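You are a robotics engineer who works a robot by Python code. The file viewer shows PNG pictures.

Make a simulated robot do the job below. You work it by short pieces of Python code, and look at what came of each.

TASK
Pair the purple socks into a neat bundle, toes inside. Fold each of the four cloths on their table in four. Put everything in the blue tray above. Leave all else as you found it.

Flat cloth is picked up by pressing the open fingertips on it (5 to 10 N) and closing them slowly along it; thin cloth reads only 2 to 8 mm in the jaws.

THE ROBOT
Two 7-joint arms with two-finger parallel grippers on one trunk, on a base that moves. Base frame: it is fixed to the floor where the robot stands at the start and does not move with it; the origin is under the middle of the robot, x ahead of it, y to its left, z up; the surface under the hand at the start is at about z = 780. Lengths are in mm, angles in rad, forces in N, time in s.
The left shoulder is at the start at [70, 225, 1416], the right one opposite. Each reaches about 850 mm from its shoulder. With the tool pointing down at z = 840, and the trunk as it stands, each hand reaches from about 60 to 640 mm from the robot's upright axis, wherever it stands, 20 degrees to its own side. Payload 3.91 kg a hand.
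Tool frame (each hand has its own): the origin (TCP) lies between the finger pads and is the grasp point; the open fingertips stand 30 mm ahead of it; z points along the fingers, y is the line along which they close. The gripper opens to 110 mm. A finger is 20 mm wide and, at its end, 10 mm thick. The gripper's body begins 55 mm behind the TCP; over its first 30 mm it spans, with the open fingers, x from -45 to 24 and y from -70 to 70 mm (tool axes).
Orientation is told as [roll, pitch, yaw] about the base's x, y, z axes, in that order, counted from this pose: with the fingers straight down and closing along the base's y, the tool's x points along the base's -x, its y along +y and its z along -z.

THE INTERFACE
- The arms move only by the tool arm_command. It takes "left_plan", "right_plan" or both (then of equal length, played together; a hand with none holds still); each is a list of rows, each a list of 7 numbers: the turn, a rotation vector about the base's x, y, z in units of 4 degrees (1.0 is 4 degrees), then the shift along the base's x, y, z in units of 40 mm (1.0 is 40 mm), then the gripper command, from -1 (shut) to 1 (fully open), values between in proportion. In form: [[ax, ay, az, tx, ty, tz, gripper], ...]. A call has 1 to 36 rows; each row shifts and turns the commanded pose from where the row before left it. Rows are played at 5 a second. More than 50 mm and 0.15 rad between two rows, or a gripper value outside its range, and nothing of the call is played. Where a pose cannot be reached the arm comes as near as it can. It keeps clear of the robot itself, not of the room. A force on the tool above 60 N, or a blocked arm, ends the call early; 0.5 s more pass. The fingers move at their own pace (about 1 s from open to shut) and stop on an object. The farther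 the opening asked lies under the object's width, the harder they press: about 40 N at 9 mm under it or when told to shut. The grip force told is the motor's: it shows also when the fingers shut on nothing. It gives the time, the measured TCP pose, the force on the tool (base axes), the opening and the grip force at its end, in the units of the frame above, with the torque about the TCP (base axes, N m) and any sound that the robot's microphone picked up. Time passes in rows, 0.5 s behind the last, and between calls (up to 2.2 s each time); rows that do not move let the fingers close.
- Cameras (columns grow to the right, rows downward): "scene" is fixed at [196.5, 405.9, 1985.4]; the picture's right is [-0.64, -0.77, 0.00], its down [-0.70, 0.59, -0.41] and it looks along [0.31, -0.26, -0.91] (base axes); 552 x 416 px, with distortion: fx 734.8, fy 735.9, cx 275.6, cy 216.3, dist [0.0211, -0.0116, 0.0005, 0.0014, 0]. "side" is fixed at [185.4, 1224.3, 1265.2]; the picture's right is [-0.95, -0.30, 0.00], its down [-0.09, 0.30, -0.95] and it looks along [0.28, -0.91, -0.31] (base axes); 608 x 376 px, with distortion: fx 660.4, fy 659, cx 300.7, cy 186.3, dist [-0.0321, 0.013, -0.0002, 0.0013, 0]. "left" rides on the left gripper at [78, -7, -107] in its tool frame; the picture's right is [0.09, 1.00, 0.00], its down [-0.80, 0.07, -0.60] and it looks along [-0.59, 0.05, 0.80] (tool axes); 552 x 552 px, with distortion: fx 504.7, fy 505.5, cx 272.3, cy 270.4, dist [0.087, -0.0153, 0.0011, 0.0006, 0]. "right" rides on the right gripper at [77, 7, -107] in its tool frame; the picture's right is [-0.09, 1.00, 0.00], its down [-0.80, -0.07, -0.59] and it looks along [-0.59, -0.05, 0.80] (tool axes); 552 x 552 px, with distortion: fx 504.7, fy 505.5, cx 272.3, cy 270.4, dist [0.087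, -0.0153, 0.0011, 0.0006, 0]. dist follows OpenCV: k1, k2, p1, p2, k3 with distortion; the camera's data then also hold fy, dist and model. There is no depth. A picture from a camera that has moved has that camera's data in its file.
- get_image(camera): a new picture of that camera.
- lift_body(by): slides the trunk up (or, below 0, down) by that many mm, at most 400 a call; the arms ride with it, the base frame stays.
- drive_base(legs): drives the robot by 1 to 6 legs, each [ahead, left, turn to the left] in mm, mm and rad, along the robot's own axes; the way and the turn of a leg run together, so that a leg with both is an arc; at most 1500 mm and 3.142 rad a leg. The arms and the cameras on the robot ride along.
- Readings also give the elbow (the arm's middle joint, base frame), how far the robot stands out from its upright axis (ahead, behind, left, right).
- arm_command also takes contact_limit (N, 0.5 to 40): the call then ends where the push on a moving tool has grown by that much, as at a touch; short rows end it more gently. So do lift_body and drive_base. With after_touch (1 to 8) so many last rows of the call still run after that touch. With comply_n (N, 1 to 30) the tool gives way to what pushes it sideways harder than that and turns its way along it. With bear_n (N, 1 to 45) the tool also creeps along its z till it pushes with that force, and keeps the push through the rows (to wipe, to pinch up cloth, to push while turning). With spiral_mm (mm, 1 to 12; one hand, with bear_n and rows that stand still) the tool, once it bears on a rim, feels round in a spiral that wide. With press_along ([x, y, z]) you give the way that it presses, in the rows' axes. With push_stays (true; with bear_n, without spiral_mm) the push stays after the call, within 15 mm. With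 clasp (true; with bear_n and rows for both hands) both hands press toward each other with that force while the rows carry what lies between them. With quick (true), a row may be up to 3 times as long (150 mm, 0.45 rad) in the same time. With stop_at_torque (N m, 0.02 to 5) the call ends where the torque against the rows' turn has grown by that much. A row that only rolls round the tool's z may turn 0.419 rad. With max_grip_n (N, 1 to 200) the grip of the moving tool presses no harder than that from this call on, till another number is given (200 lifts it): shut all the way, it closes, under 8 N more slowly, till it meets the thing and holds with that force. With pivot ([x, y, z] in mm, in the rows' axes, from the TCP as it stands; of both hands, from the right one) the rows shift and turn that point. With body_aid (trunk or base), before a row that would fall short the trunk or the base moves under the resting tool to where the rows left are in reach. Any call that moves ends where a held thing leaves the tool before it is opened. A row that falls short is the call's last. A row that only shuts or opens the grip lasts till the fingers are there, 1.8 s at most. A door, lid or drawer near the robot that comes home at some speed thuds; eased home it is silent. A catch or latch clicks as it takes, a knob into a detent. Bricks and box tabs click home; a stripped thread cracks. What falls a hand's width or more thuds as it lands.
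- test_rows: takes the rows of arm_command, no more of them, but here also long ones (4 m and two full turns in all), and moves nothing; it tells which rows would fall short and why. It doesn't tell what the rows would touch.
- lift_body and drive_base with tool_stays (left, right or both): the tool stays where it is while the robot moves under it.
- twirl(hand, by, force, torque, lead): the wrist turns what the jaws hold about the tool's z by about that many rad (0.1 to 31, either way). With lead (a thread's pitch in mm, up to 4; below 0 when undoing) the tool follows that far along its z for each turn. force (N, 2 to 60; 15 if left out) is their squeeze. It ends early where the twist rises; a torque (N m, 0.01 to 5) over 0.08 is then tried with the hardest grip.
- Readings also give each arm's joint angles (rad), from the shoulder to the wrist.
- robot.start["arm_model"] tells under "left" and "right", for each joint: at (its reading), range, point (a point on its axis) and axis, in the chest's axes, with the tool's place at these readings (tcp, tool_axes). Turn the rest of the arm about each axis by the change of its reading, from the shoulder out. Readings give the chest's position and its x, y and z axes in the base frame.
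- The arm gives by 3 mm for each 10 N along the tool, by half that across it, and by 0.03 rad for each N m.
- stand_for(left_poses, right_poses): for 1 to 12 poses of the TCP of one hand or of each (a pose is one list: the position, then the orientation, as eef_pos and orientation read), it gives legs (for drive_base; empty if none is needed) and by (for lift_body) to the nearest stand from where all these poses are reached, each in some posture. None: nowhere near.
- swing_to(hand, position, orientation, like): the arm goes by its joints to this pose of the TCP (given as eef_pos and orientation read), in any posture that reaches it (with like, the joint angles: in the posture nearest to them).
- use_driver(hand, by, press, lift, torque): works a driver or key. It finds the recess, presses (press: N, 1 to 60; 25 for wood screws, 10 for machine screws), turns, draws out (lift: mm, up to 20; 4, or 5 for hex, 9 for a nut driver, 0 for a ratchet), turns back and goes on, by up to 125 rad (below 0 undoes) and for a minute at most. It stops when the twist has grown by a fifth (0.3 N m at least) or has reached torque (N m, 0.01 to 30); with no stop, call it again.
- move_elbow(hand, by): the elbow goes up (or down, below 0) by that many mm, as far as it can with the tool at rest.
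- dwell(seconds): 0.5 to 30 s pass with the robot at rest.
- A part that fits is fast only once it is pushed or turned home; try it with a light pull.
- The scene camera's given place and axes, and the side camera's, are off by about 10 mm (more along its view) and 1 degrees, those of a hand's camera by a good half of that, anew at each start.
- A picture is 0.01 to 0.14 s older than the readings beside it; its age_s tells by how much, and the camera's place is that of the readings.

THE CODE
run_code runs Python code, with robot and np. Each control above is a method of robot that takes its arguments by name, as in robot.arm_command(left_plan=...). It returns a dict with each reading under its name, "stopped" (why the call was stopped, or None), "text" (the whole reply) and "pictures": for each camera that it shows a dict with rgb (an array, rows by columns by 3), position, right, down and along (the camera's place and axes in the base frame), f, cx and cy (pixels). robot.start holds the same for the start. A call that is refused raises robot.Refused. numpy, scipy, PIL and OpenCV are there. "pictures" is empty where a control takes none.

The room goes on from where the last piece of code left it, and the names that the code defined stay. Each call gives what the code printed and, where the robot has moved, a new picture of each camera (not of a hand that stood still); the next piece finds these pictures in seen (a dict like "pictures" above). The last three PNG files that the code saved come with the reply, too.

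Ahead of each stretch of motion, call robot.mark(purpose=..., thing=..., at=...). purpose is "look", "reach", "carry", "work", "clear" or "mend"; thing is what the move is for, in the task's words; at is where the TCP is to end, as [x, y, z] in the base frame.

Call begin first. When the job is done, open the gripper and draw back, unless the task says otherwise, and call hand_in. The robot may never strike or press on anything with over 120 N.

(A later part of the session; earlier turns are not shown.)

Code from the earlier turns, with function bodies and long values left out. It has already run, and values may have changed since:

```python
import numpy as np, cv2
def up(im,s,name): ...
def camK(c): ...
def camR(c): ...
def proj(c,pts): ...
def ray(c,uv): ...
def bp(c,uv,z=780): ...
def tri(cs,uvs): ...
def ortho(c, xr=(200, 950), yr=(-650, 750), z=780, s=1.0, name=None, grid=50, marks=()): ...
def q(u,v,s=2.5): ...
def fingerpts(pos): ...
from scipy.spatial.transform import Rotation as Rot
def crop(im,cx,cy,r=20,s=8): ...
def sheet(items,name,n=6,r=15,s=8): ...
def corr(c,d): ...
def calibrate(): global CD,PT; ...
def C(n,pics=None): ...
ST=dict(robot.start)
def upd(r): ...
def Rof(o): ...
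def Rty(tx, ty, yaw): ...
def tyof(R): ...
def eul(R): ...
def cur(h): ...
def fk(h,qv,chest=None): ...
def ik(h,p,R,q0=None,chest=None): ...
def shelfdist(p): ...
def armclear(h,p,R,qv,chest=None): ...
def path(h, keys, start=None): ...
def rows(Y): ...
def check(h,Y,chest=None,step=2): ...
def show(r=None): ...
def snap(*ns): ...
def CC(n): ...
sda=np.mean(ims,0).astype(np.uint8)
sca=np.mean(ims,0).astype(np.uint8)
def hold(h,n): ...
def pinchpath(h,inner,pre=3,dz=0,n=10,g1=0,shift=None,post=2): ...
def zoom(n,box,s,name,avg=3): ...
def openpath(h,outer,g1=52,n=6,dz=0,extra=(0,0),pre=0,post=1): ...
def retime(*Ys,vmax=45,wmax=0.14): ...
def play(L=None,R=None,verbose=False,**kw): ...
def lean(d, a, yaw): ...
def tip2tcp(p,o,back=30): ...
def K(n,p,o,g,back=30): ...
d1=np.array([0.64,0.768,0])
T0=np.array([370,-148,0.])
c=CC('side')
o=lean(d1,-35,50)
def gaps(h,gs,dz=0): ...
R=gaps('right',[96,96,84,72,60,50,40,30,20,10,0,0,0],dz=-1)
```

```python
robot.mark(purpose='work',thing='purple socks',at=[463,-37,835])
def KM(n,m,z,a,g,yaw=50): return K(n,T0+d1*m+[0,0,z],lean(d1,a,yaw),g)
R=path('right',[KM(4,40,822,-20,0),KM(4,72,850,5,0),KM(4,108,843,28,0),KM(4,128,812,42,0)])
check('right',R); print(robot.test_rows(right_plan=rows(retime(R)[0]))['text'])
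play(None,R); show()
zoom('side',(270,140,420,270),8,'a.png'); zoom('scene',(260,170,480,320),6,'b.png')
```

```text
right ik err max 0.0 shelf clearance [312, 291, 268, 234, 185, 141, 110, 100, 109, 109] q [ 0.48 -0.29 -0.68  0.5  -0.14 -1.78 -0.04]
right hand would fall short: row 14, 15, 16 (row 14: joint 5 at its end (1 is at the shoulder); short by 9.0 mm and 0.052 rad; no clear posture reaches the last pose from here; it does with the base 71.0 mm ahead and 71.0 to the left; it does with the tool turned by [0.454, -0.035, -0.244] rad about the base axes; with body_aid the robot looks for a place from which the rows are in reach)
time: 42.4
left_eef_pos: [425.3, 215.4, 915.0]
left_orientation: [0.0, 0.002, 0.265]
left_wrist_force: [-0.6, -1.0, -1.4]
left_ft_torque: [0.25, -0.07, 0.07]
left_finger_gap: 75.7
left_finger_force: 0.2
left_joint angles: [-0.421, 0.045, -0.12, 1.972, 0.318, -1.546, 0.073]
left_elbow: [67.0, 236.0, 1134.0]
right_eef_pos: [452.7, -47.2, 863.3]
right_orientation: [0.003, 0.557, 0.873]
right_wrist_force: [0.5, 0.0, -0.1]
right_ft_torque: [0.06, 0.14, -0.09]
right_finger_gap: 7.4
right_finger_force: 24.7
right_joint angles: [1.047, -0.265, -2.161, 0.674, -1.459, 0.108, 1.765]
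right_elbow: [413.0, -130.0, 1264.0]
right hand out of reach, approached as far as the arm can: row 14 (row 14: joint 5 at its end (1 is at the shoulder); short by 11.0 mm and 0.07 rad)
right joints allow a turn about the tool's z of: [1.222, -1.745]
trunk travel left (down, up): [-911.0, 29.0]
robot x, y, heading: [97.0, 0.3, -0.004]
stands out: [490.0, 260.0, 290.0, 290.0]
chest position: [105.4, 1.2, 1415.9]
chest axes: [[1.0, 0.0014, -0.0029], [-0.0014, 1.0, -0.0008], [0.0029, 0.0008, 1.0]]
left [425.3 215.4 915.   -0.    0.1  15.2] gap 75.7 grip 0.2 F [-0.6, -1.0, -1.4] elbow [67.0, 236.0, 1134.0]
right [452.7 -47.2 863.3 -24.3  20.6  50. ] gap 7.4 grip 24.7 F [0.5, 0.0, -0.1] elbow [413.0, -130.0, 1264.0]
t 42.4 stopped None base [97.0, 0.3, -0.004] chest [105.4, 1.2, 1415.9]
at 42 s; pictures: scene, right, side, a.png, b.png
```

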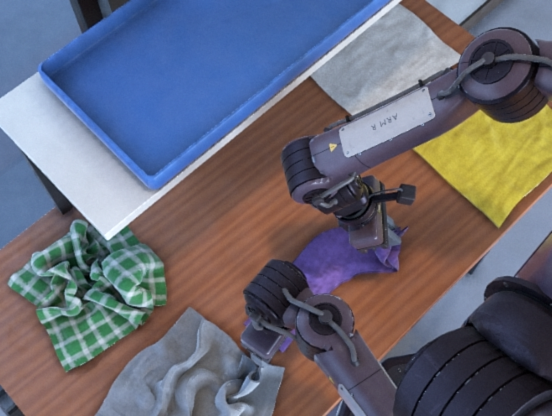

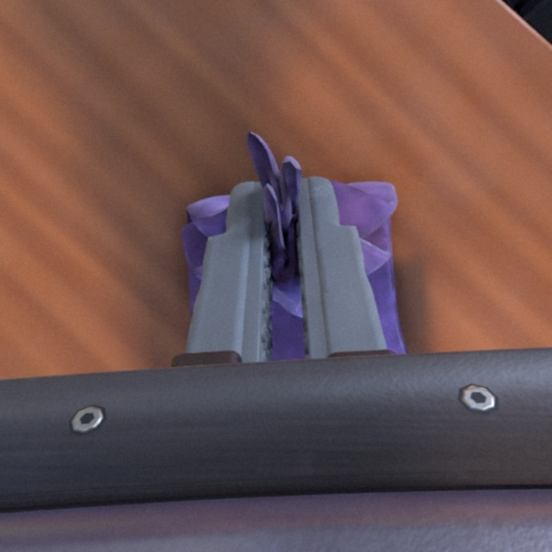

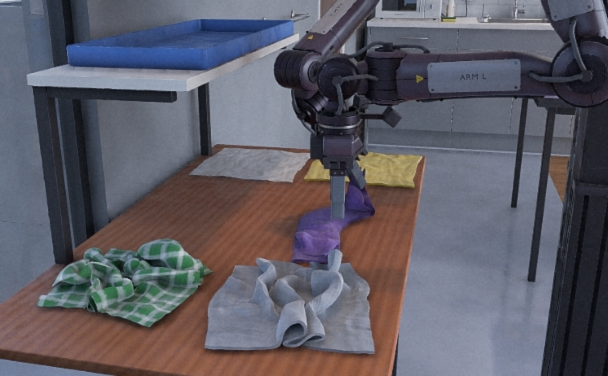

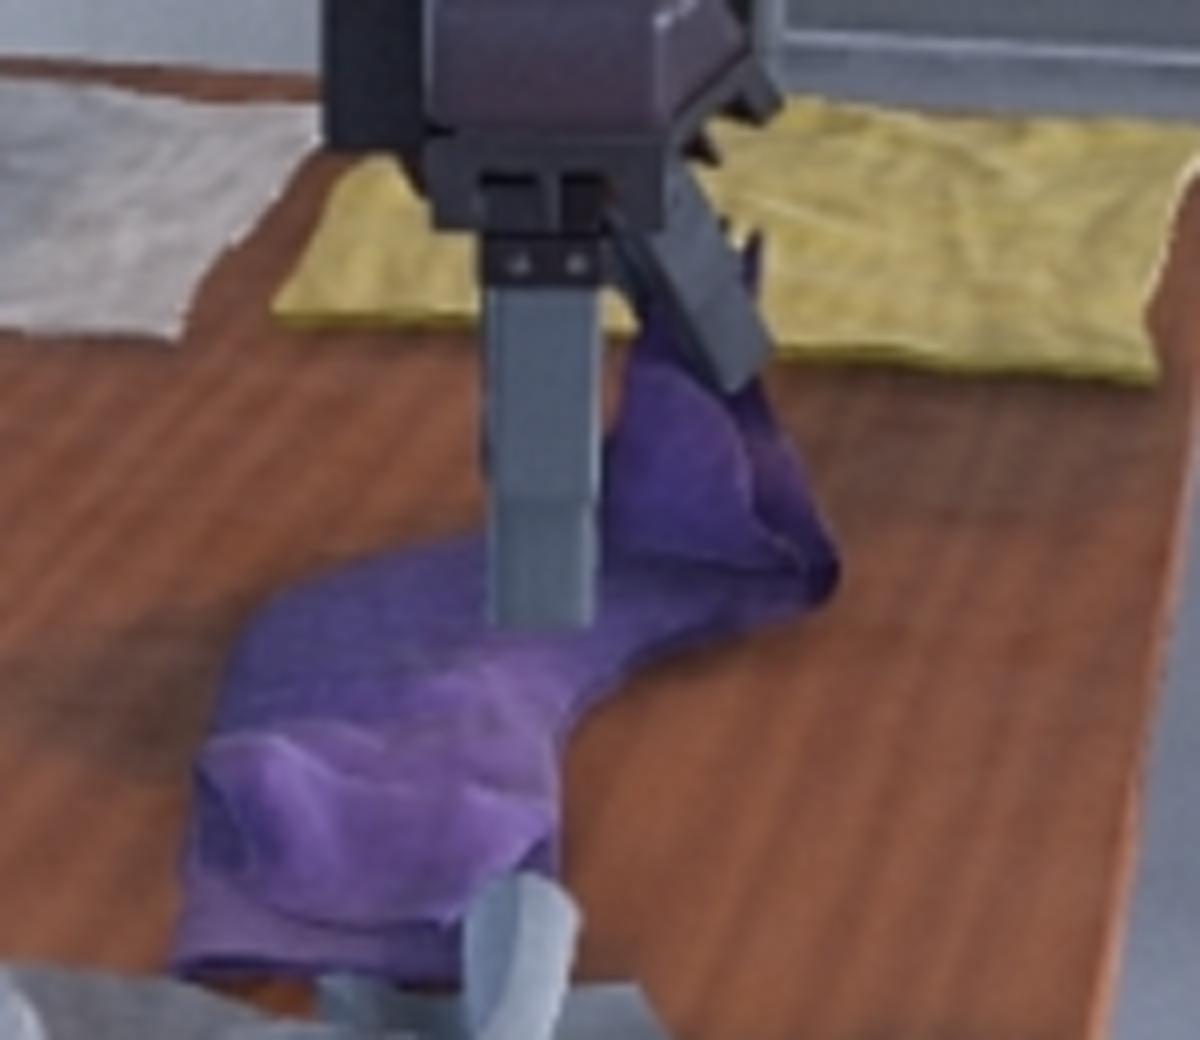

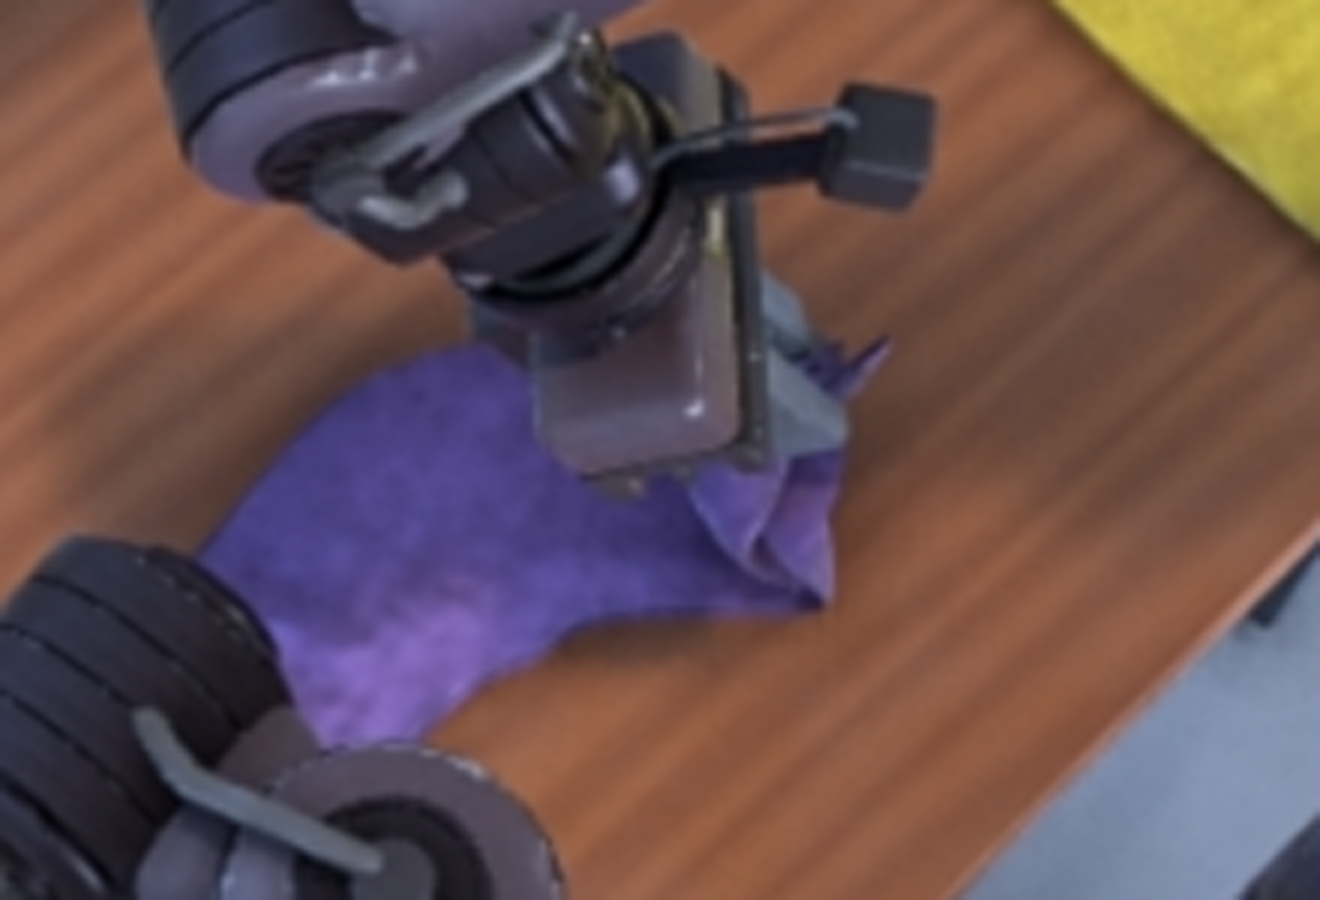

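```python
def test(L=None,R=None):
    hs=[(h,Y) for h,Y in(('left',L),('right',R)) if Y is not None]
    Ys=retime(*[Y for h,Y in hs])
    if len(Ys[0])>37:
        idx=np.linspace(0,len(Ys[0])-1,37).round().astype(int); Ys=[Y[idx] for Y in Ys]
    def rw(Y): return [[float(x) for x in np.r_[np.degrees(Rot.from_matrix(Rty(*b[3:6])@Rty(*a[3:6]).T).as_rotvec())/4,(b[:3]-a[:3])/40,np.clip(b[6]/55-1,-1,1)]] for a,b in zip(Y[:-1],Y[1:])]
    return robot.test_rows(**{h+'_plan':rw(Y) for (h,_),Y in zip(hs,Ys)})['text']
def go(L=None,R=None,minclear=12,**kw):
    t=test(L,R)
    if 'every row is in reach' not in t or 'short' in t: raise RuntimeError(t)
    for h,Y in(('left',L),('right',R)):
        if Y is None: continue
        qv=None
        for y in Y[::2]:
            Rm=Rty(*y[3:6]); qv,e=ik(h,y[:3],Rm,qv); cl=armclear(h,y[:3],Rm,qv)
            if cl<minclear: raise RuntimeError('clearance %s %.0f at %s'%(h,cl,y))
    return play(L,R,**kw)
for m,z,a,side in [(140,812,32,0),(140,812,40,0),(140,812,40,15),(140,812,45,25),(140,812,50,30),(140,812,40,-15)]:
    o=np.array(lean(d1,a,50))+np.array([*lean([-0.77,0.64],side,0)[:2],0])
    print(m,z,a,side,test(None,path('right',[K(5,T0+d1*m+[0,0,z],o,0)]))[:260])
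```

```text
140 812 32 0 right hand would fall short: row 2, 3, 4, 5 (row 2: the arm would meet the robot's body; short by 6.0 mm and 0.0 rad; the last pose is in reach with the trunk moved by -100.0 mm; with body_aid the robot looks for a place from which the rows are in reach)
140 812 40 0 right hand would fall short: row 1, 2, 3, 4, 5 (row 1: the arm would meet the robot's body; short by 6.0 mm and 0.017 rad; the last pose is in reach with the trunk moved by -500.0 mm; with body_aid the robot looks for a place from which the rows are in reach)
140 812 40 15 right hand would fall short: row 1, 2, 3, 4, 5 (row 1: the arm would meet the robot's body; short by 6.0 mm and 0.052 rad; no clear posture reaches the last pose from here; it does with the base 71.0 mm ahead and 71.0 to the left and the trunk moved by -150.0;
140 812 45 25 right hand would fall short: row 1, 2, 3, 4, 5 (row 1: the arm would meet the robot's body; short by 7.0 mm and 0.087 rad; no clear posture reaches the last pose from here; it does with the base 0.0 mm ahead and 200.0 to the left; it does with the tool turned 
140 812 50 30 right hand would fall short: row 1, 2, 3, 4, 5 (row 1: the arm would meet the robot's body; short by 9.0 mm and 0.105 rad; no clear posture reaches the last pose from here; it does with the base 0.0 mm ahead and 200.0 to the left and the trunk moved by -300.0;
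140 812 40 -15 right hand would fall short: row 1, 2, 3, 4, 5 (row 1: the arm would meet the robot's body; short by 6.0 mm and 0.052 rad; the last pose is in reach with the trunk moved by -200.0 mm; with body_aid the robot looks for a place from which the rows are in reach)
at 42 s; pictures: scene, side
```

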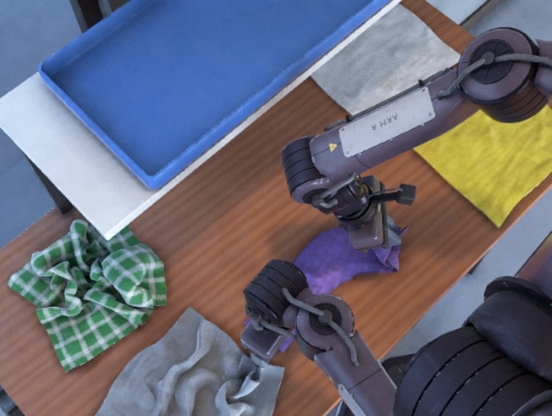

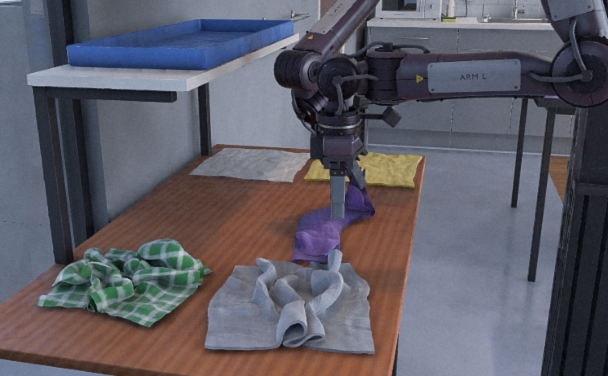

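```python
up(sca[230:300,440:510],10,'a.png'); up(sda[300:376,350:430],10,'b.png')
print(bp(C('scene'),[q(1172,683),q(1180,688)],0))
c=C('side')
for uv in [(398,345),(397,372)]:
    d=ray(c,[uv])[0]; print([ (c['position']+d*(y-c['position'][1])/d[1]).round() for y in(560,520,480)])
print('table left edge',bp(C('side'),[q(0,868),q(480,935)],780), bp(C('left'),[(540,190),(478,356)],780))
print('table right edge',bp(C('scene'),[q(1380,243),q(1040,5)],780),'front',bp(C('scene'),[q(810,1038),q(1290,553)],780))
```

```text
[[ 407.61 -477.78    0.  ]
 [ 397.58 -480.38    0.  ]]
[array([268., 560., 857.]), array([273., 520., 832.]), array([278., 480., 807.])]
[array([268., 560., 821.]), array([273., 520., 794.]), array([278., 480., 767.])]
table left edge [[798.47 598.1  780.  ]
 [522.48 577.93 780.  ]] [[512.55 581.87 780.  ]
 [653.11 592.26 780.  ]]
table right edge [[ 474.86 -516.53  780.  ]
 [ 810.7  -478.98  780.  ]] front [[ 304.71  218.13  780.  ]
 [ 340.14 -269.3   780.  ]]
at 42 s; pictures: a.png, b.png
```

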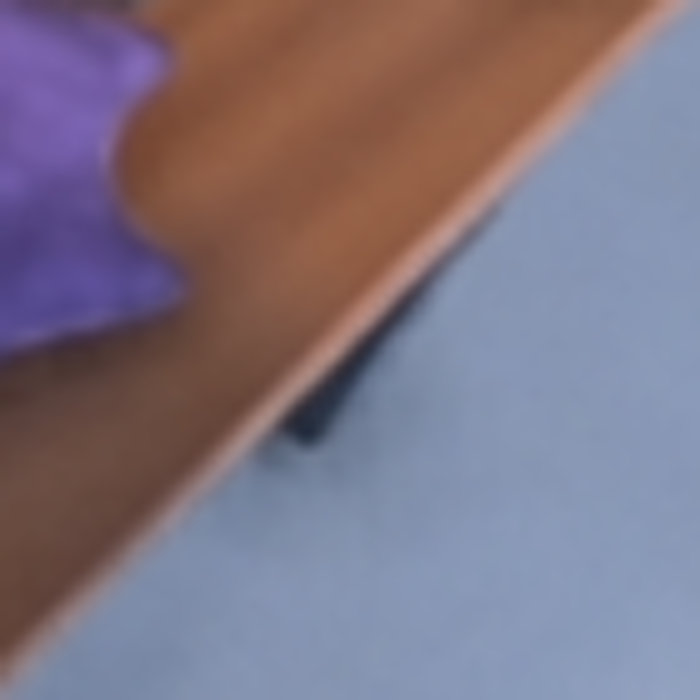

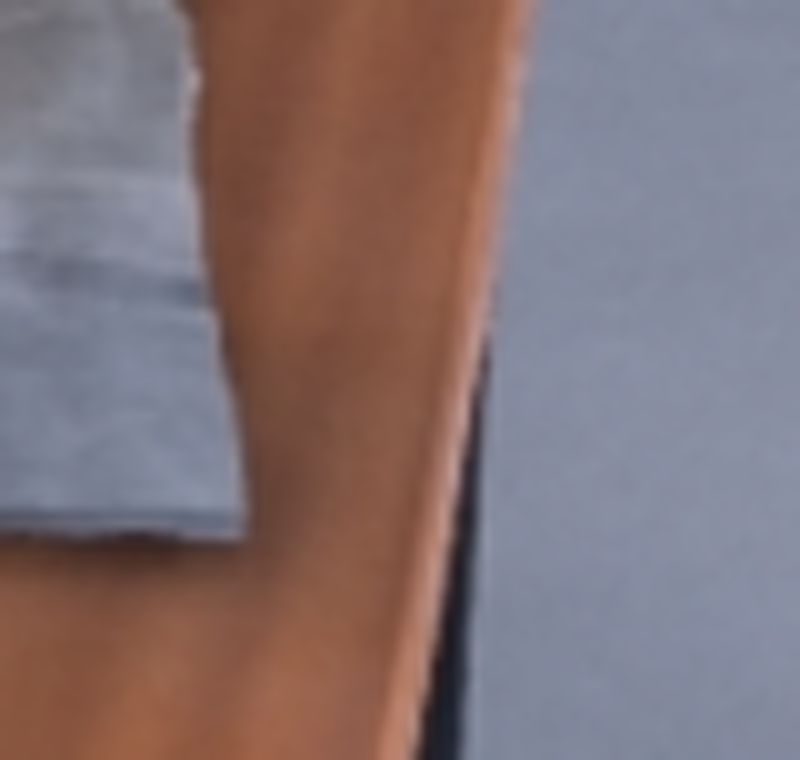

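```python
robot.mark(purpose='work',thing='purple socks',at=[452,-47,863])
r=upd(robot.drive_base(legs=[[0,270,0]],tool_stays='right')); print(r['text'])
for m,z,a in [(138,812,42),(138,812,50),(138,812,58)]:
    print(m,z,a,test(None,path('right',[KM(6,m,z,a,0)]))[:260])
```

```text
time: 48.1
left_eef_pos: [424.9, 479.9, 915.2]
left_orientation: [0.0, 0.002, 0.265]
left_wrist_force: [-1.2, 0.0, -1.0]
left_ft_torque: [0.08, -0.12, 0.08]
left_finger_gap: 75.7
left_finger_force: 0.2
left_joint angles: [-0.421, 0.045, -0.119, 1.969, 0.318, -1.543, 0.073]
left_elbow: [66.0, 501.0, 1135.0]
right_eef_pos: [452.6, -52.6, 863.4]
right_orientation: [0.005, 0.557, 0.874]
right_wrist_force: [1.3, -0.5, 1.8]
right_ft_torque: [0.25, 0.24, -0.08]
right_finger_gap: 7.4
right_finger_force: 24.7
right_joint angles: [1.208, 0.487, -2.225, 1.257, -1.255, -0.08, 1.59]
right_elbow: [422.0, -86.0, 1309.0]
trunk travel left (down, up): [-912.0, 28.0]
robot x, y, heading: [99.6, 269.4, -0.002]
stands out: [510.0, 260.0, 290.0, 430.0]
chest position: [105.0, 265.2, 1416.8]
chest axes: [[1.0, 0.0013, -0.0029], [-0.0013, 1.0, 0.0], [0.0029, 0.0, 1.0]]
138 812 42 every row is in reach
138 812 50 right hand would fall short: row 6 (row 6: joint 3, 5 at its end (1 is at the shoulder); short by 6.0 mm and 0.035 rad; another posture of the arm reaches the last pose; with body_aid the robot looks for a place from which the rows are in reach)
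138 812 58 right hand would fall short: row 5, 6 (row 5: joint 3, 5 at its end (1 is at the shoulder); short by 10.0 mm and 0.087 rad; another posture of the arm reaches the last pose; with body_aid the robot looks for a place from which the rows are in reach)
at 48 s; pictures: scene, right, left, side
```

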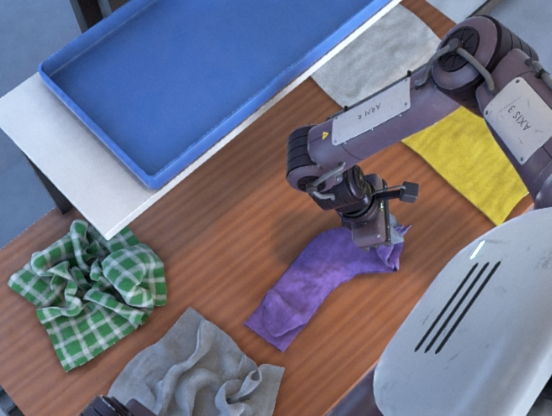

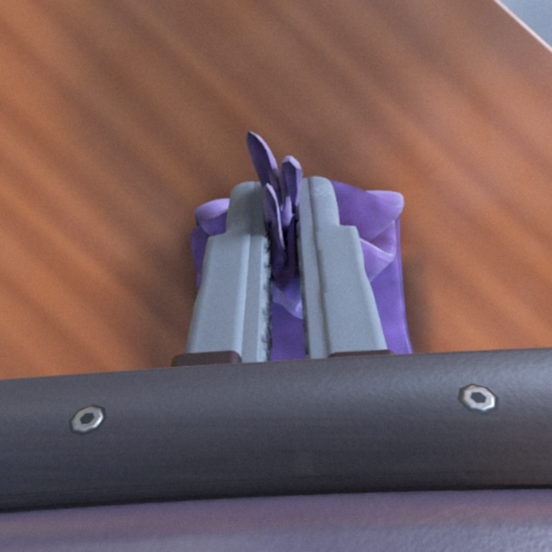

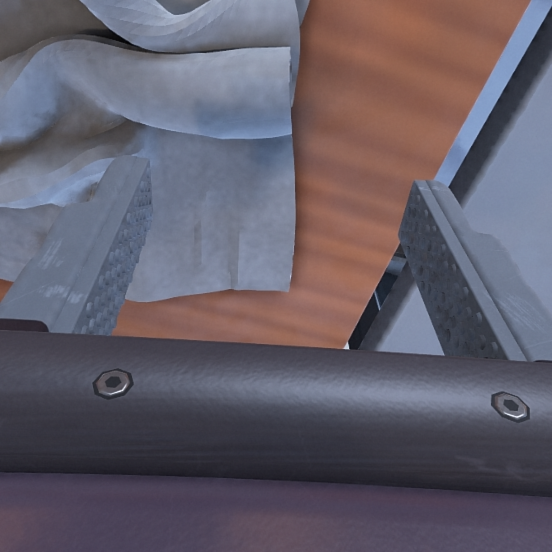

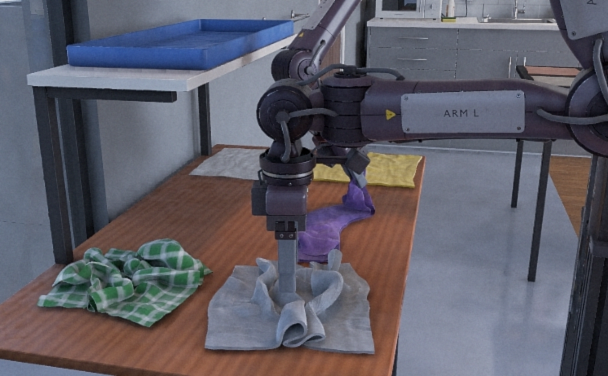

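```python
R=path('right',[KM(3,130,829,39,0),KM(4,138,810,44,0)])
go(None,R); show()
zoom('side',(270,140,420,270),8,'a.png'); zoom('scene',(260,170,480,320),6,'b.png')
```

```text
left [424.8 480.1 915.1  -0.    0.1  15.2] gap 75.7 grip 0.1 F [-1.2, 0.0, -0.2] elbow [66.0, 501.0, 1135.0]
right [471.5 -25.7 831.7 -33.7  28.1  50.1] gap 7.8 grip 24.6 F [0.4, 0.5, 3.3] elbow [415.0, 38.0, 1241.0]
t 50.1 stopped None base [99.6, 269.3, -0.002] chest [104.9, 265.6, 1416.8]
at 50 s; pictures: scene, right, side, a.png, b.png
```

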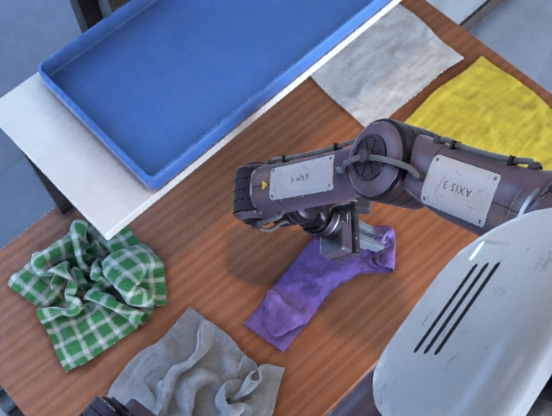

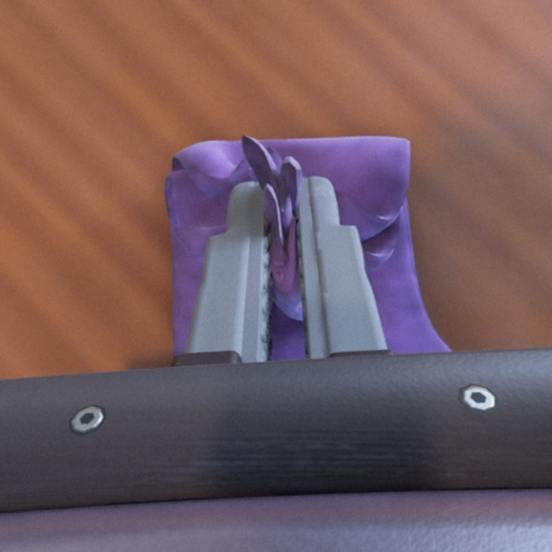

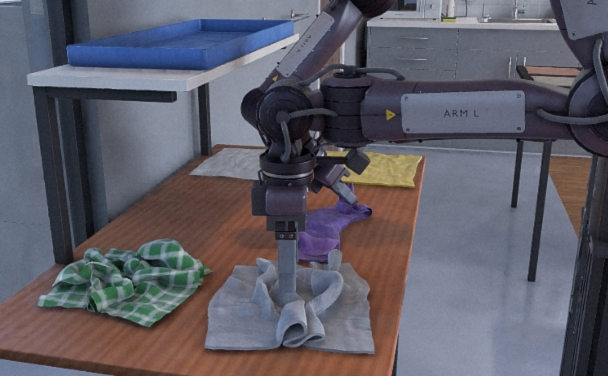

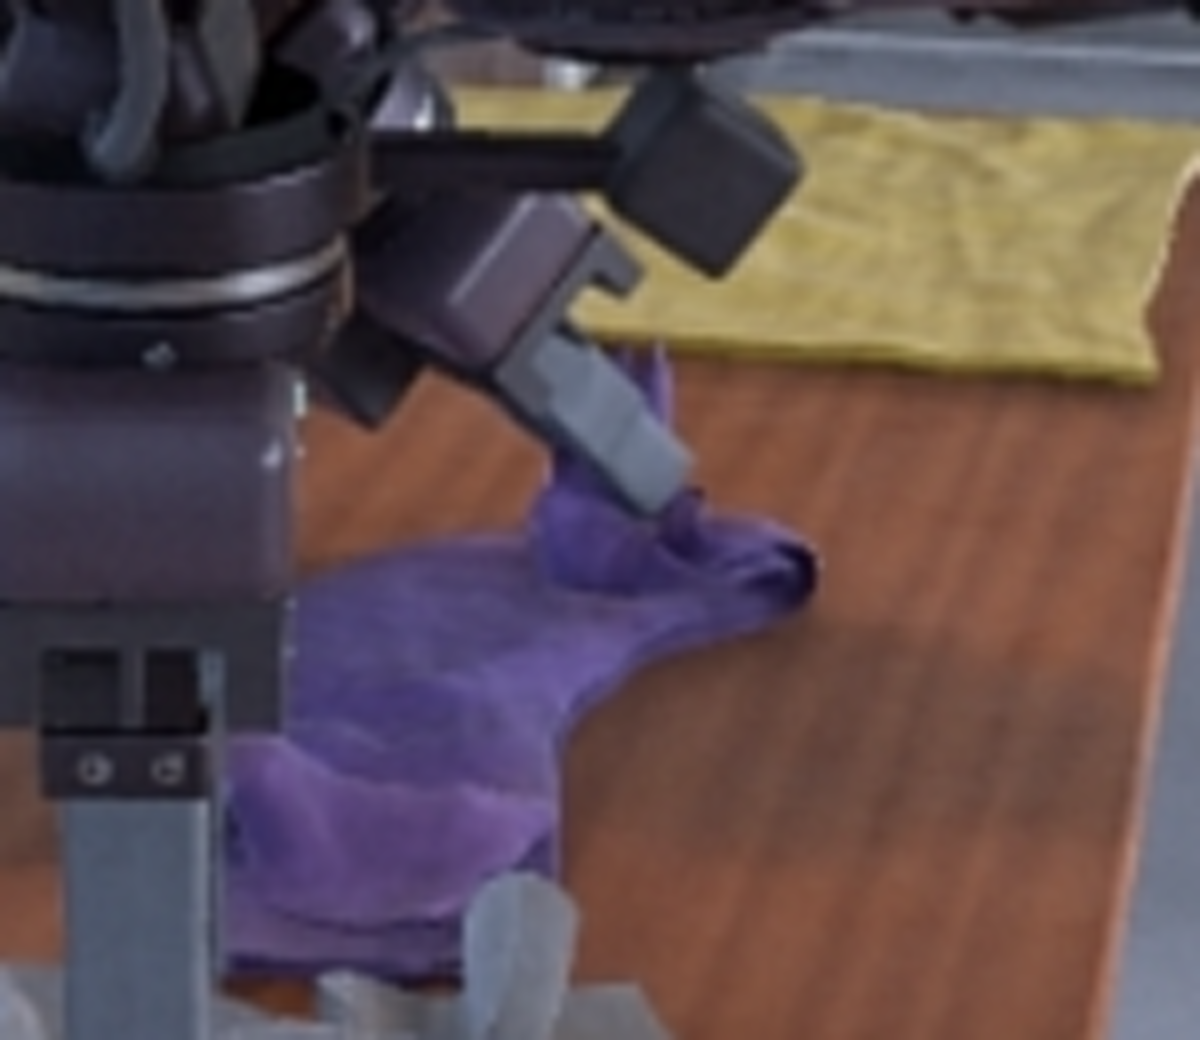

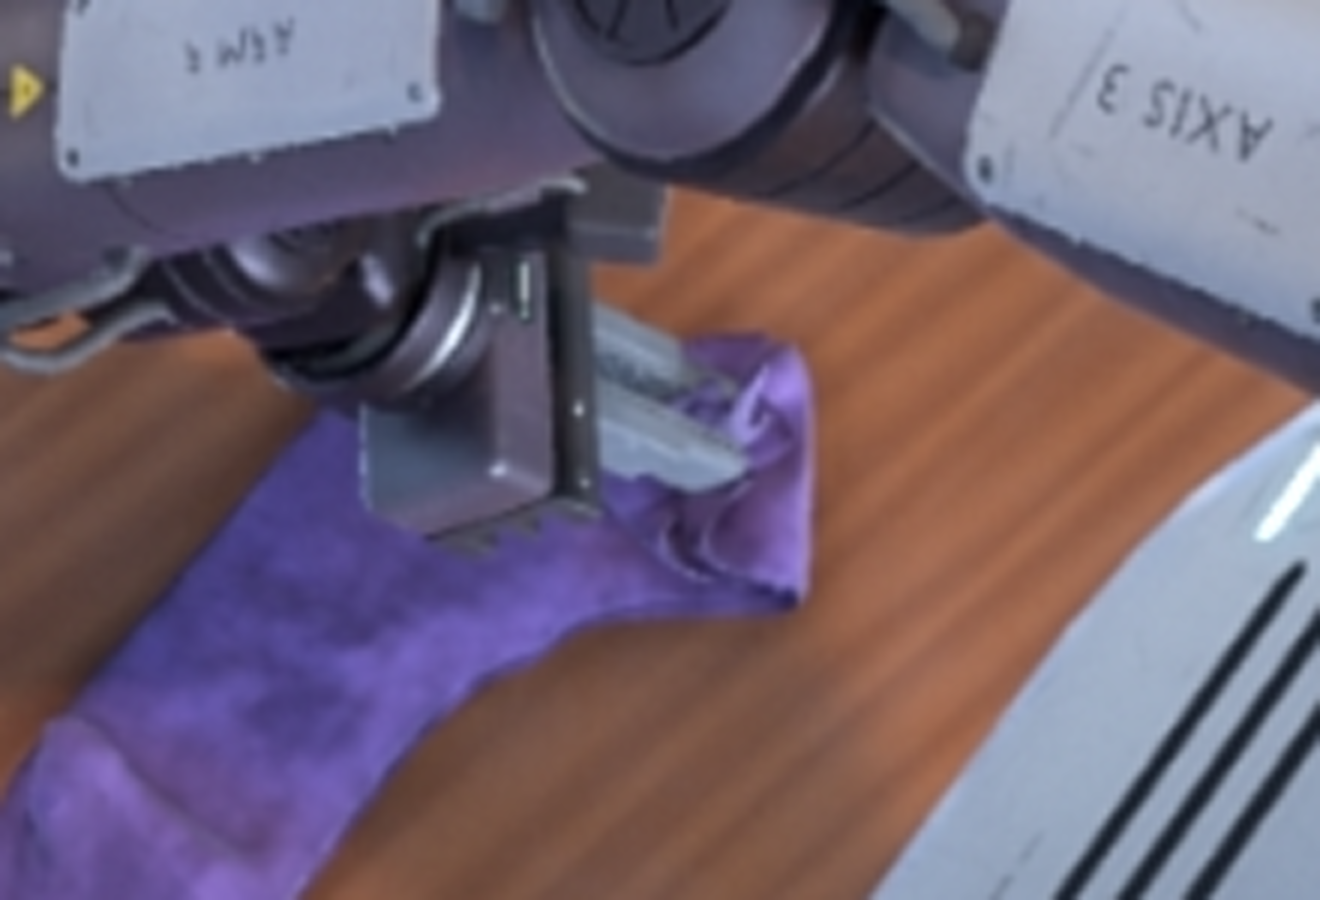

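```python
R=path('right',[KM(2,150,808,44,0),KM(2,163,807,43,18),KM(3,184,810,41,50),KM(4,175,850,28,90),KM(6,128,865,0,110)])
print(test(None,R))
go(None,R); show()
zoom('side',(270,140,420,270),8,'a.png'); zoom('scene',(260,170,480,320),6,'b.png')
```

```text
right hand would fall short: row 6 (row 6: joint 3 at its end (1 is at the shoulder); short by 10.0 mm and 0.017 rad; another posture of the arm reaches the last pose; with body_aid the robot looks for a place from which the rows are in reach)
Traceback (most recent call last):
  File "code28", line 4, in <module>
    go(None,R); show()
    ~~^^^^^^^^
  File "code24", line 11, in go
    if 'every row is in reach' not in t or 'short' in t: raise RuntimeError(t)
                                                         ^^^^^^^^^^^^^^^^^^^^^
RuntimeError: right hand would fall short: row 6 (row 6: joint 3 at its end (1 is at the shoulder); short by 10.0 mm and 0.017 rad; another posture of the arm reaches the last pose; with body_aid the robot looks for a place from which the rows are in reach)
at 50 s; pictures: scene, side
```

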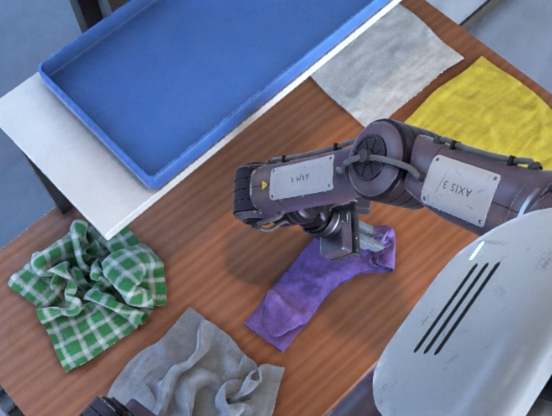

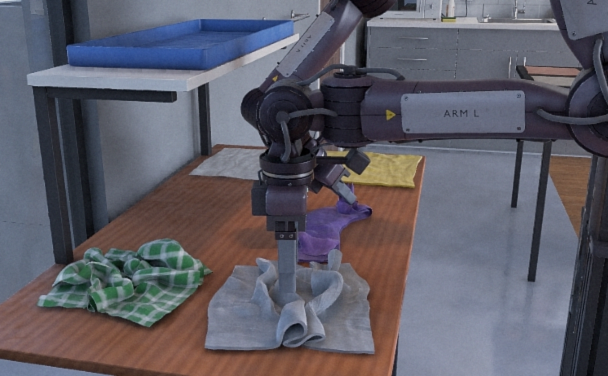

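```python
print(ST['right_joint angles'])
R=path('right',[KM(2,150,807,42,0),KM(2,163,806,39,18),KM(3,184,809,33,50),KM(4,175,850,20,90),KM(5,128,865,0,110)])
print(test(None,R))
go(None,R); show(); print(ST['right_joint angles'])
zoom('side',(270,140,420,270),8,'a.png'); zoom('scene',(260,170,480,320),6,'b.png')
```

```text
[0.991, 0.058, -2.33, 0.565, -1.415, 0.14, 1.41]
every row is in reach
left [424.8 479.  915.4   0.1   0.1  15.2] gap 75.7 grip 0.0 F [-0.5, 0.6, -0.8] elbow [67.0, 501.0, 1134.0]
right [452.2 -49.2 894.    0.1   0.1  50.1] gap 108.4 grip 0.0 F [-0.3, 0.2, 1.4] elbow [323.0, -213.0, 1359.0]
t 54.5 stopped None base [99.6, 269.3, -0.002] chest [104.4, 263.7, 1416.1]
[1.272, 1.059, -2.135, 1.761, -0.775, -0.281, 1.325]
at 55 s; pictures: scene, right, side, a.png, b.png
```

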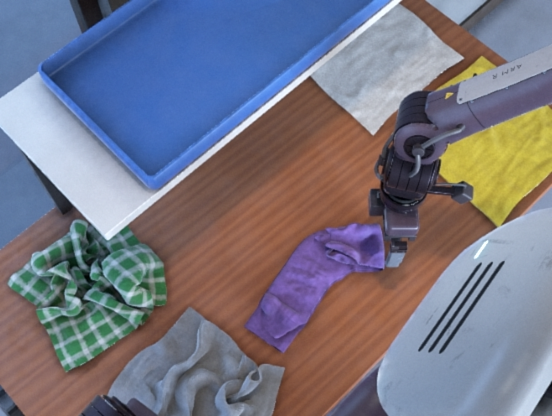

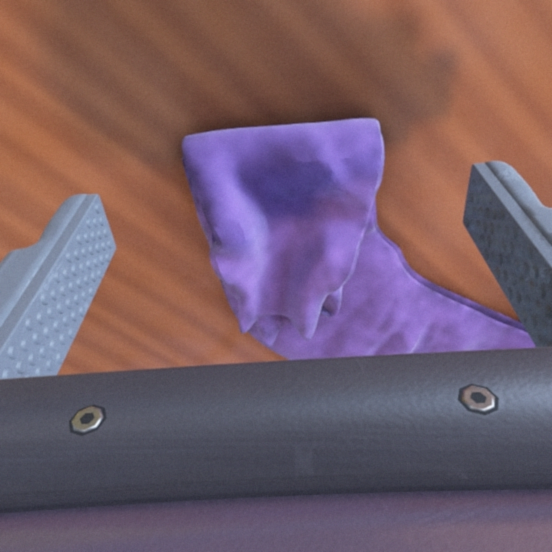

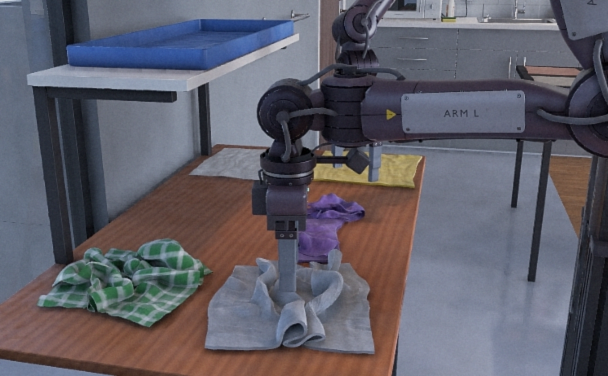

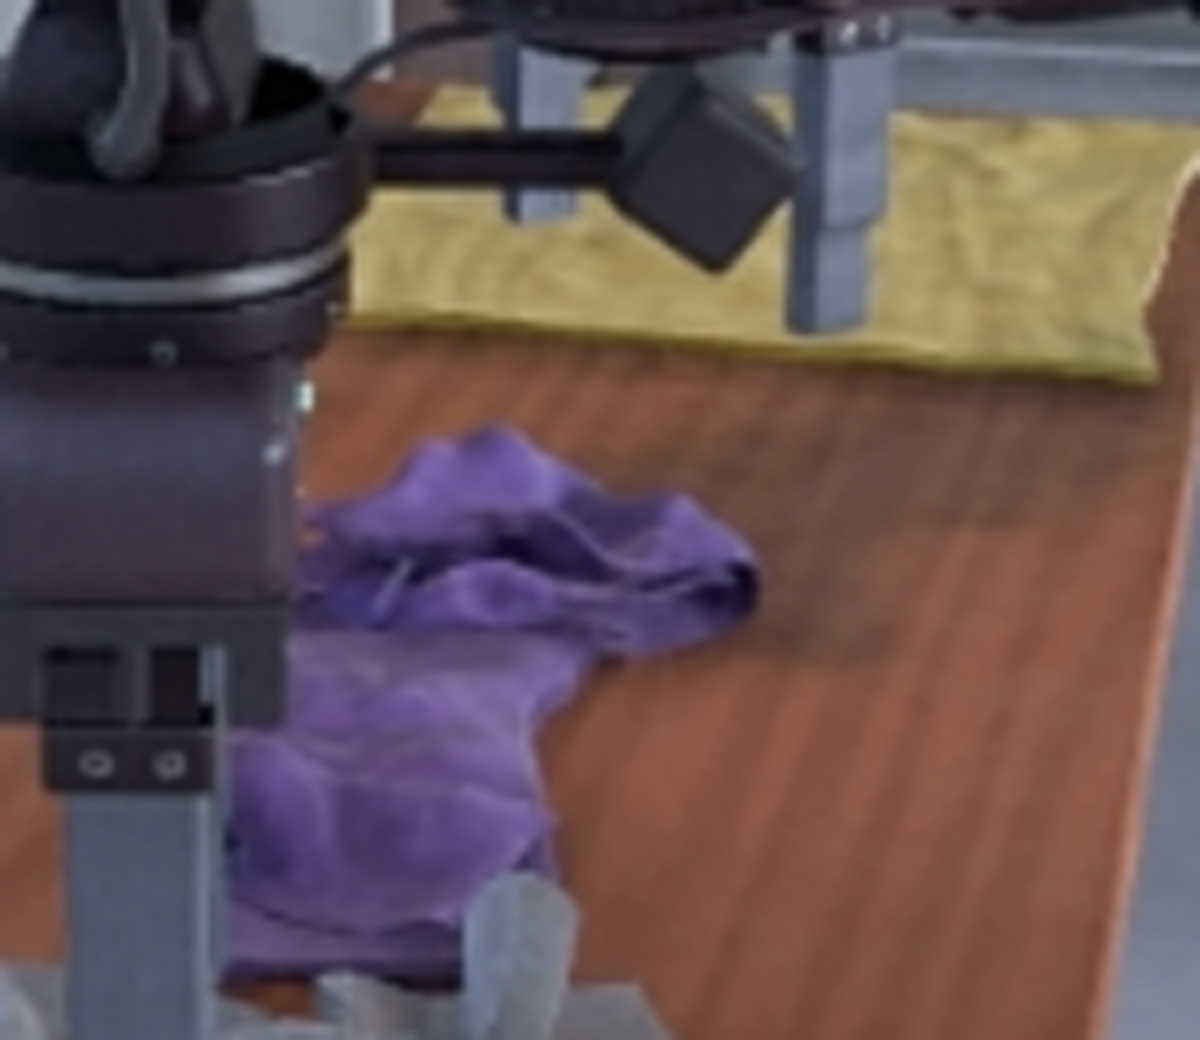

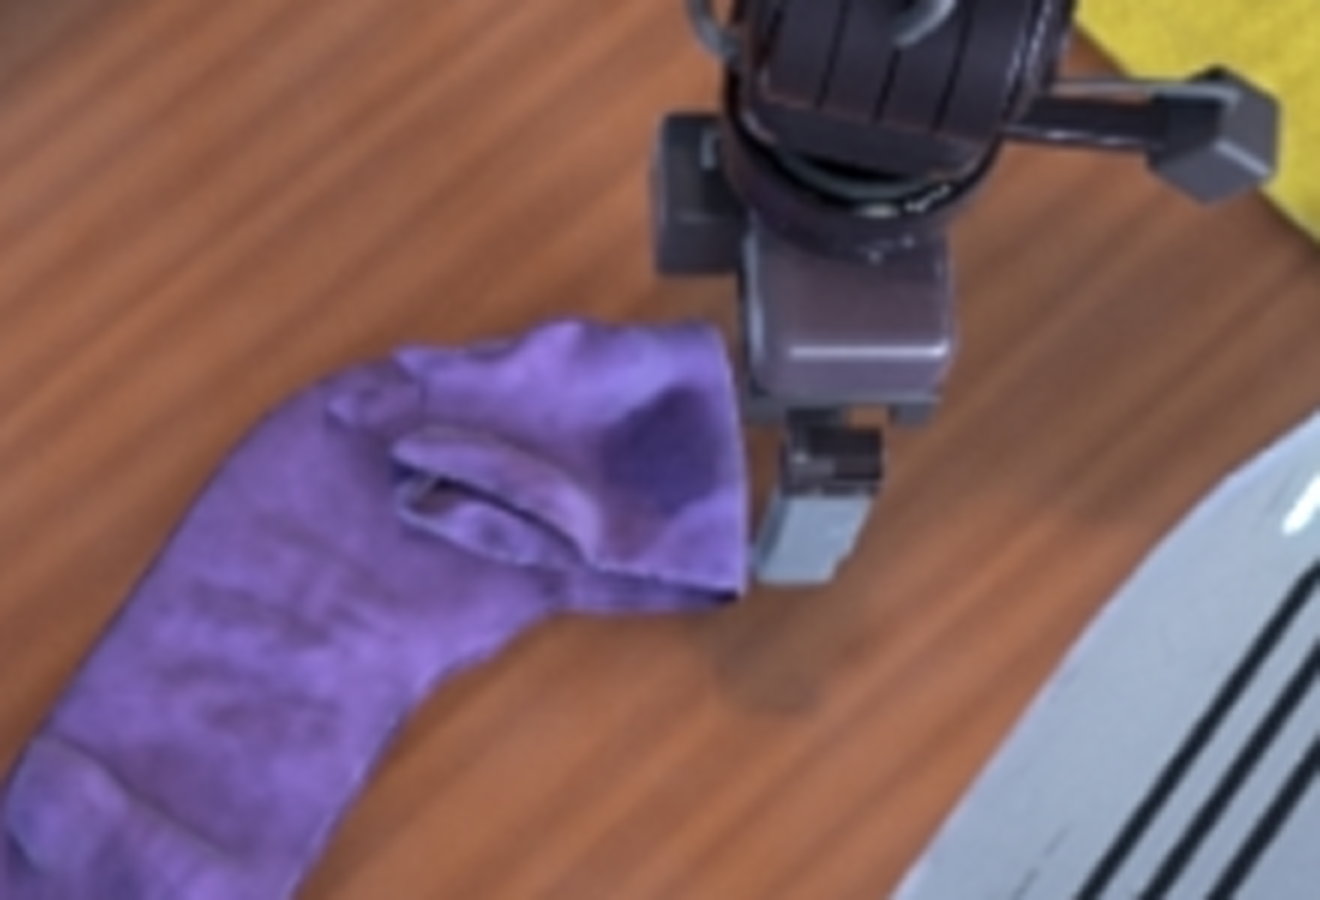

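```python
snap('right')
ortho(CC('right'),xr=(380,600),yr=(-120,120),z=795,s=4,name='o1.png',grid=20)
ortho(CC('scene'),xr=(380,600),yr=(-120,260),z=792,s=4,name='o2.png',grid=20);
```

```text
at 55 s; pictures: o1.png, o2.png
```

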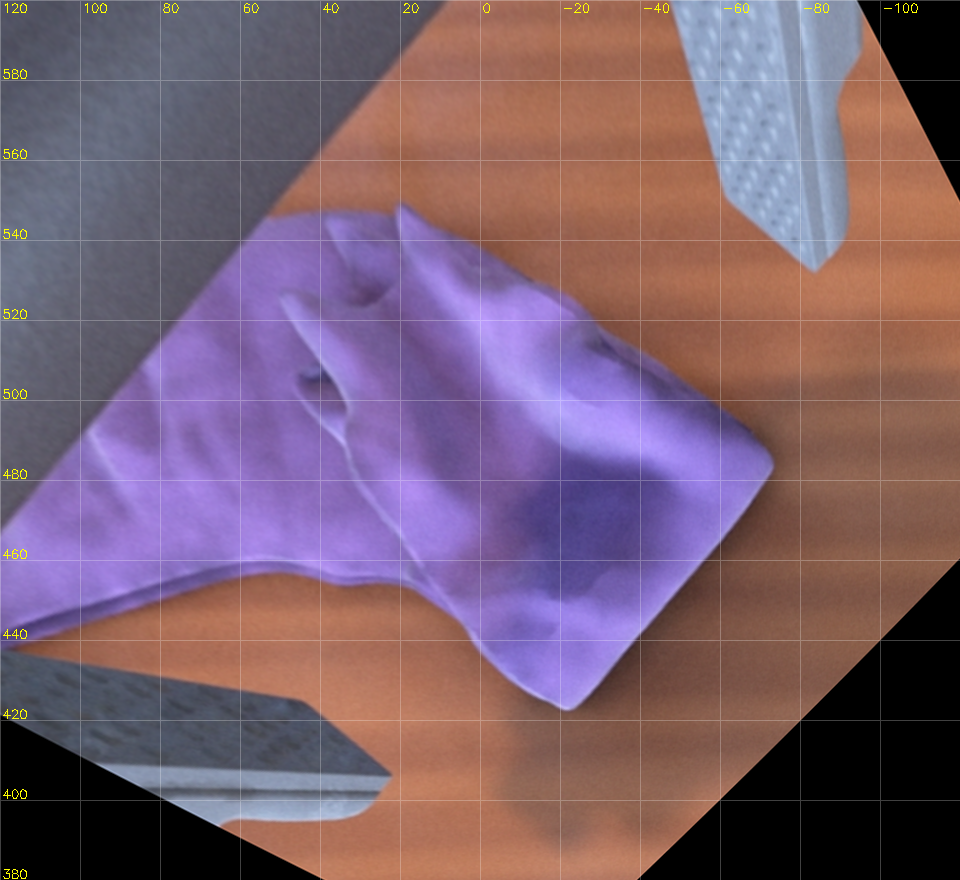

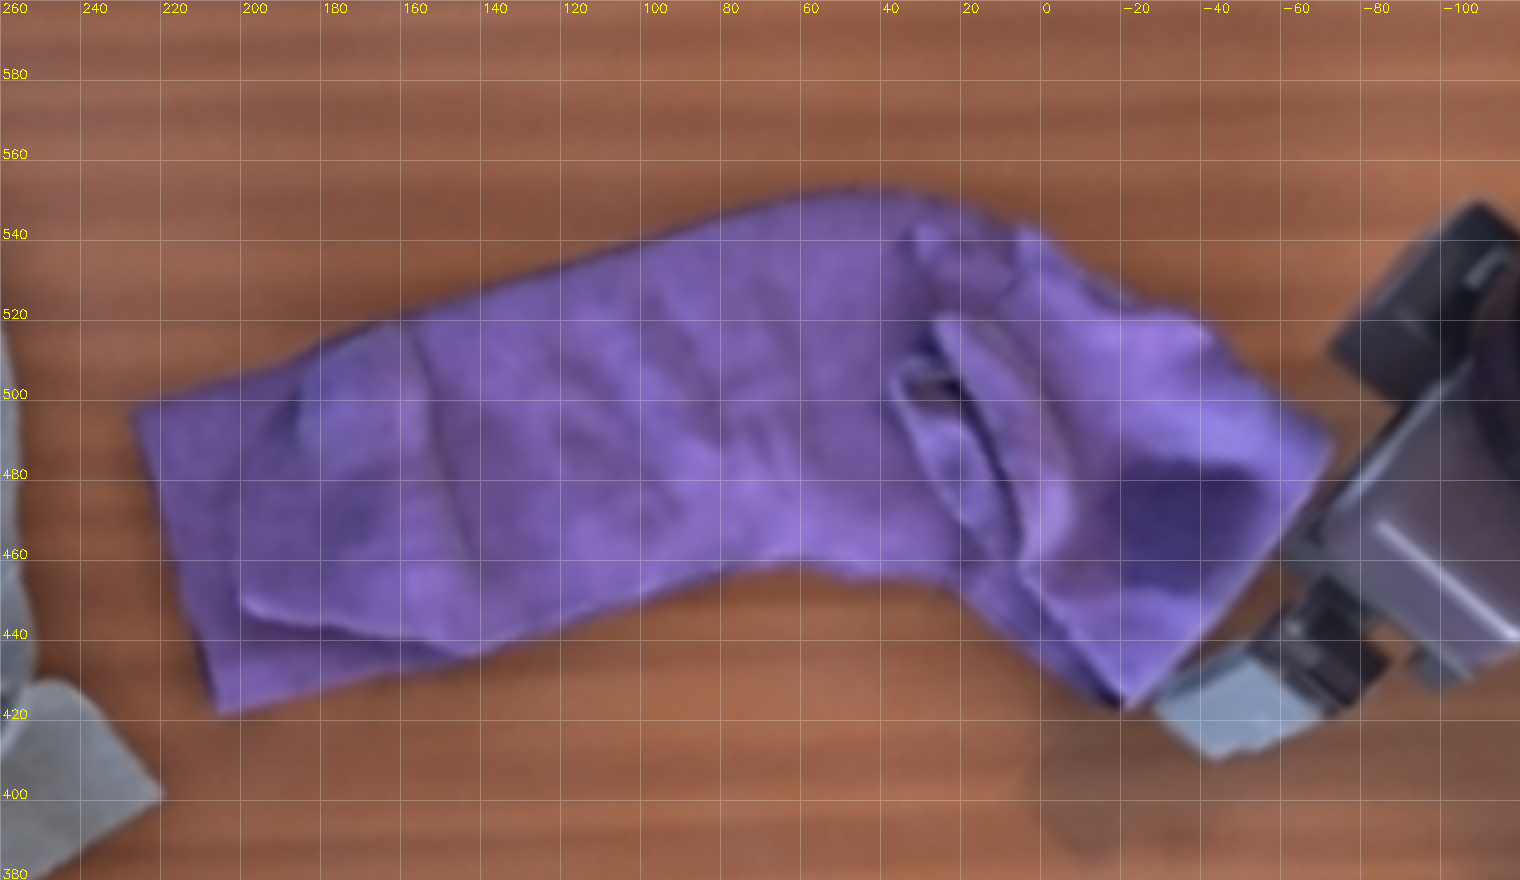

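```python
d2=np.array([0.617,0.787,0]); AP=np.array([455.5,-46.5,0])
o=lean(d2,-8,-38); pg=tip2tcp(AP+d2*17+[0,0,862],o)
q1,e=ik('right',pg,Rty(*o),[0.0,0.1,-0.1,1.6,0,-1.5,0.6]); print(q1,e,fk('right',q1)[2][3])
q0=np.array(ST['right_joint angles'])
for t in np.linspace(0,1,7):
    p,Rm,pts=fk('right',q0+(q1-q0)*t); print(p.round(),tyof(Rm).round(),(p+30*Rm[:,2])[2].round(),pts[3].round(),round(armclear('right',p,Rm,q0+(q1-q0)*t)))
```

```text
[-0.21 -0.25  0.47  1.79 -0.17 -1.47  0.32] 0.009991622746668974 [ 127.65  101.71 1125.31]
[448. -51. 895.] [ 0.  0. 50.] 865.0 [ 322. -216. 1358.] 162
[545. 127. 936.] [ 13. -17.  61.] 908.0 [ 353. -173. 1302.] 77
[ 607.  263. 1028.] [ 26. -32.  58.] 1005.0 [ 354. -122. 1239.] -10
[ 665.  290. 1116.] [ 27. -44.  40.] 1098.0 [ 325.  -67. 1180.] -6
[ 701.  205. 1125.] [ 16. -47.  13.] 1105.0 [ 272.  -11. 1137.] -3
[ 652.   68. 1027.] [  5. -31. -14.] 1001.0 [ 202.   45. 1117.] -23
[463. -36. 892.] [  6.  -5. -38.] 862.0 [ 128.  102. 1125.] 164
at 55 s; pictures: none, as the robot has not moved
```

```python
robot.mark(purpose='reach',thing='rolled end of the purple socks',at=[464,-36,826])
r=upd(robot.move_elbow(hand='right',by=-220)); show(); print(ST['right_joint angles'])
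R=path('right',[K(8,AP+d2*15+[0,0,850],lean(d2,-5,-18),60),K(4,AP+d2*17+[0,0,826],o,50),K(3,AP+d2*17+[0,0,800],o,50)])
go(None,R); show(); print(ST['right_joint angles'])
```

```text
left [424.7 479.4 915.3   0.1   0.1  15.2] gap 75.7 grip 0.1 F [0.4, 0.8, -0.6] elbow [67.0, 501.0, 1135.0]
right [451.3 -48.9 894.    0.2   0.2  50.2] gap 108.4 grip 0.0 F [0.5, 0.0, 1.5] elbow [163.0, -117.0, 1161.0]
t 57.6 stopped None base [99.6, 269.2, -0.002] chest [103.5, 264.5, 1416.7]
[-0.11, 0.553, -0.021, 1.634, -1.443, -1.016, 0.639]
left [424.8 479.1 915.3   0.1   0.1  15.2] gap 75.7 grip 0.1 F [0.5, 1.0, -0.6] elbow [67.0, 501.0, 1135.0]
right [464.4 -36.5 830.3   6.2  -4.5 -38. ] gap 50.3 grip 0.0 F [0.0, 2.3, 2.3] elbow [146.0, -101.0, 1153.0]
t 61.8 stopped None base [99.6, 269.3, -0.002] chest [103.6, 264.1, 1417.0]
[-0.169, 0.492, -0.042, 1.478, -1.002, -0.878, 1.737]
at 62 s; pictures: scene, right, side
```

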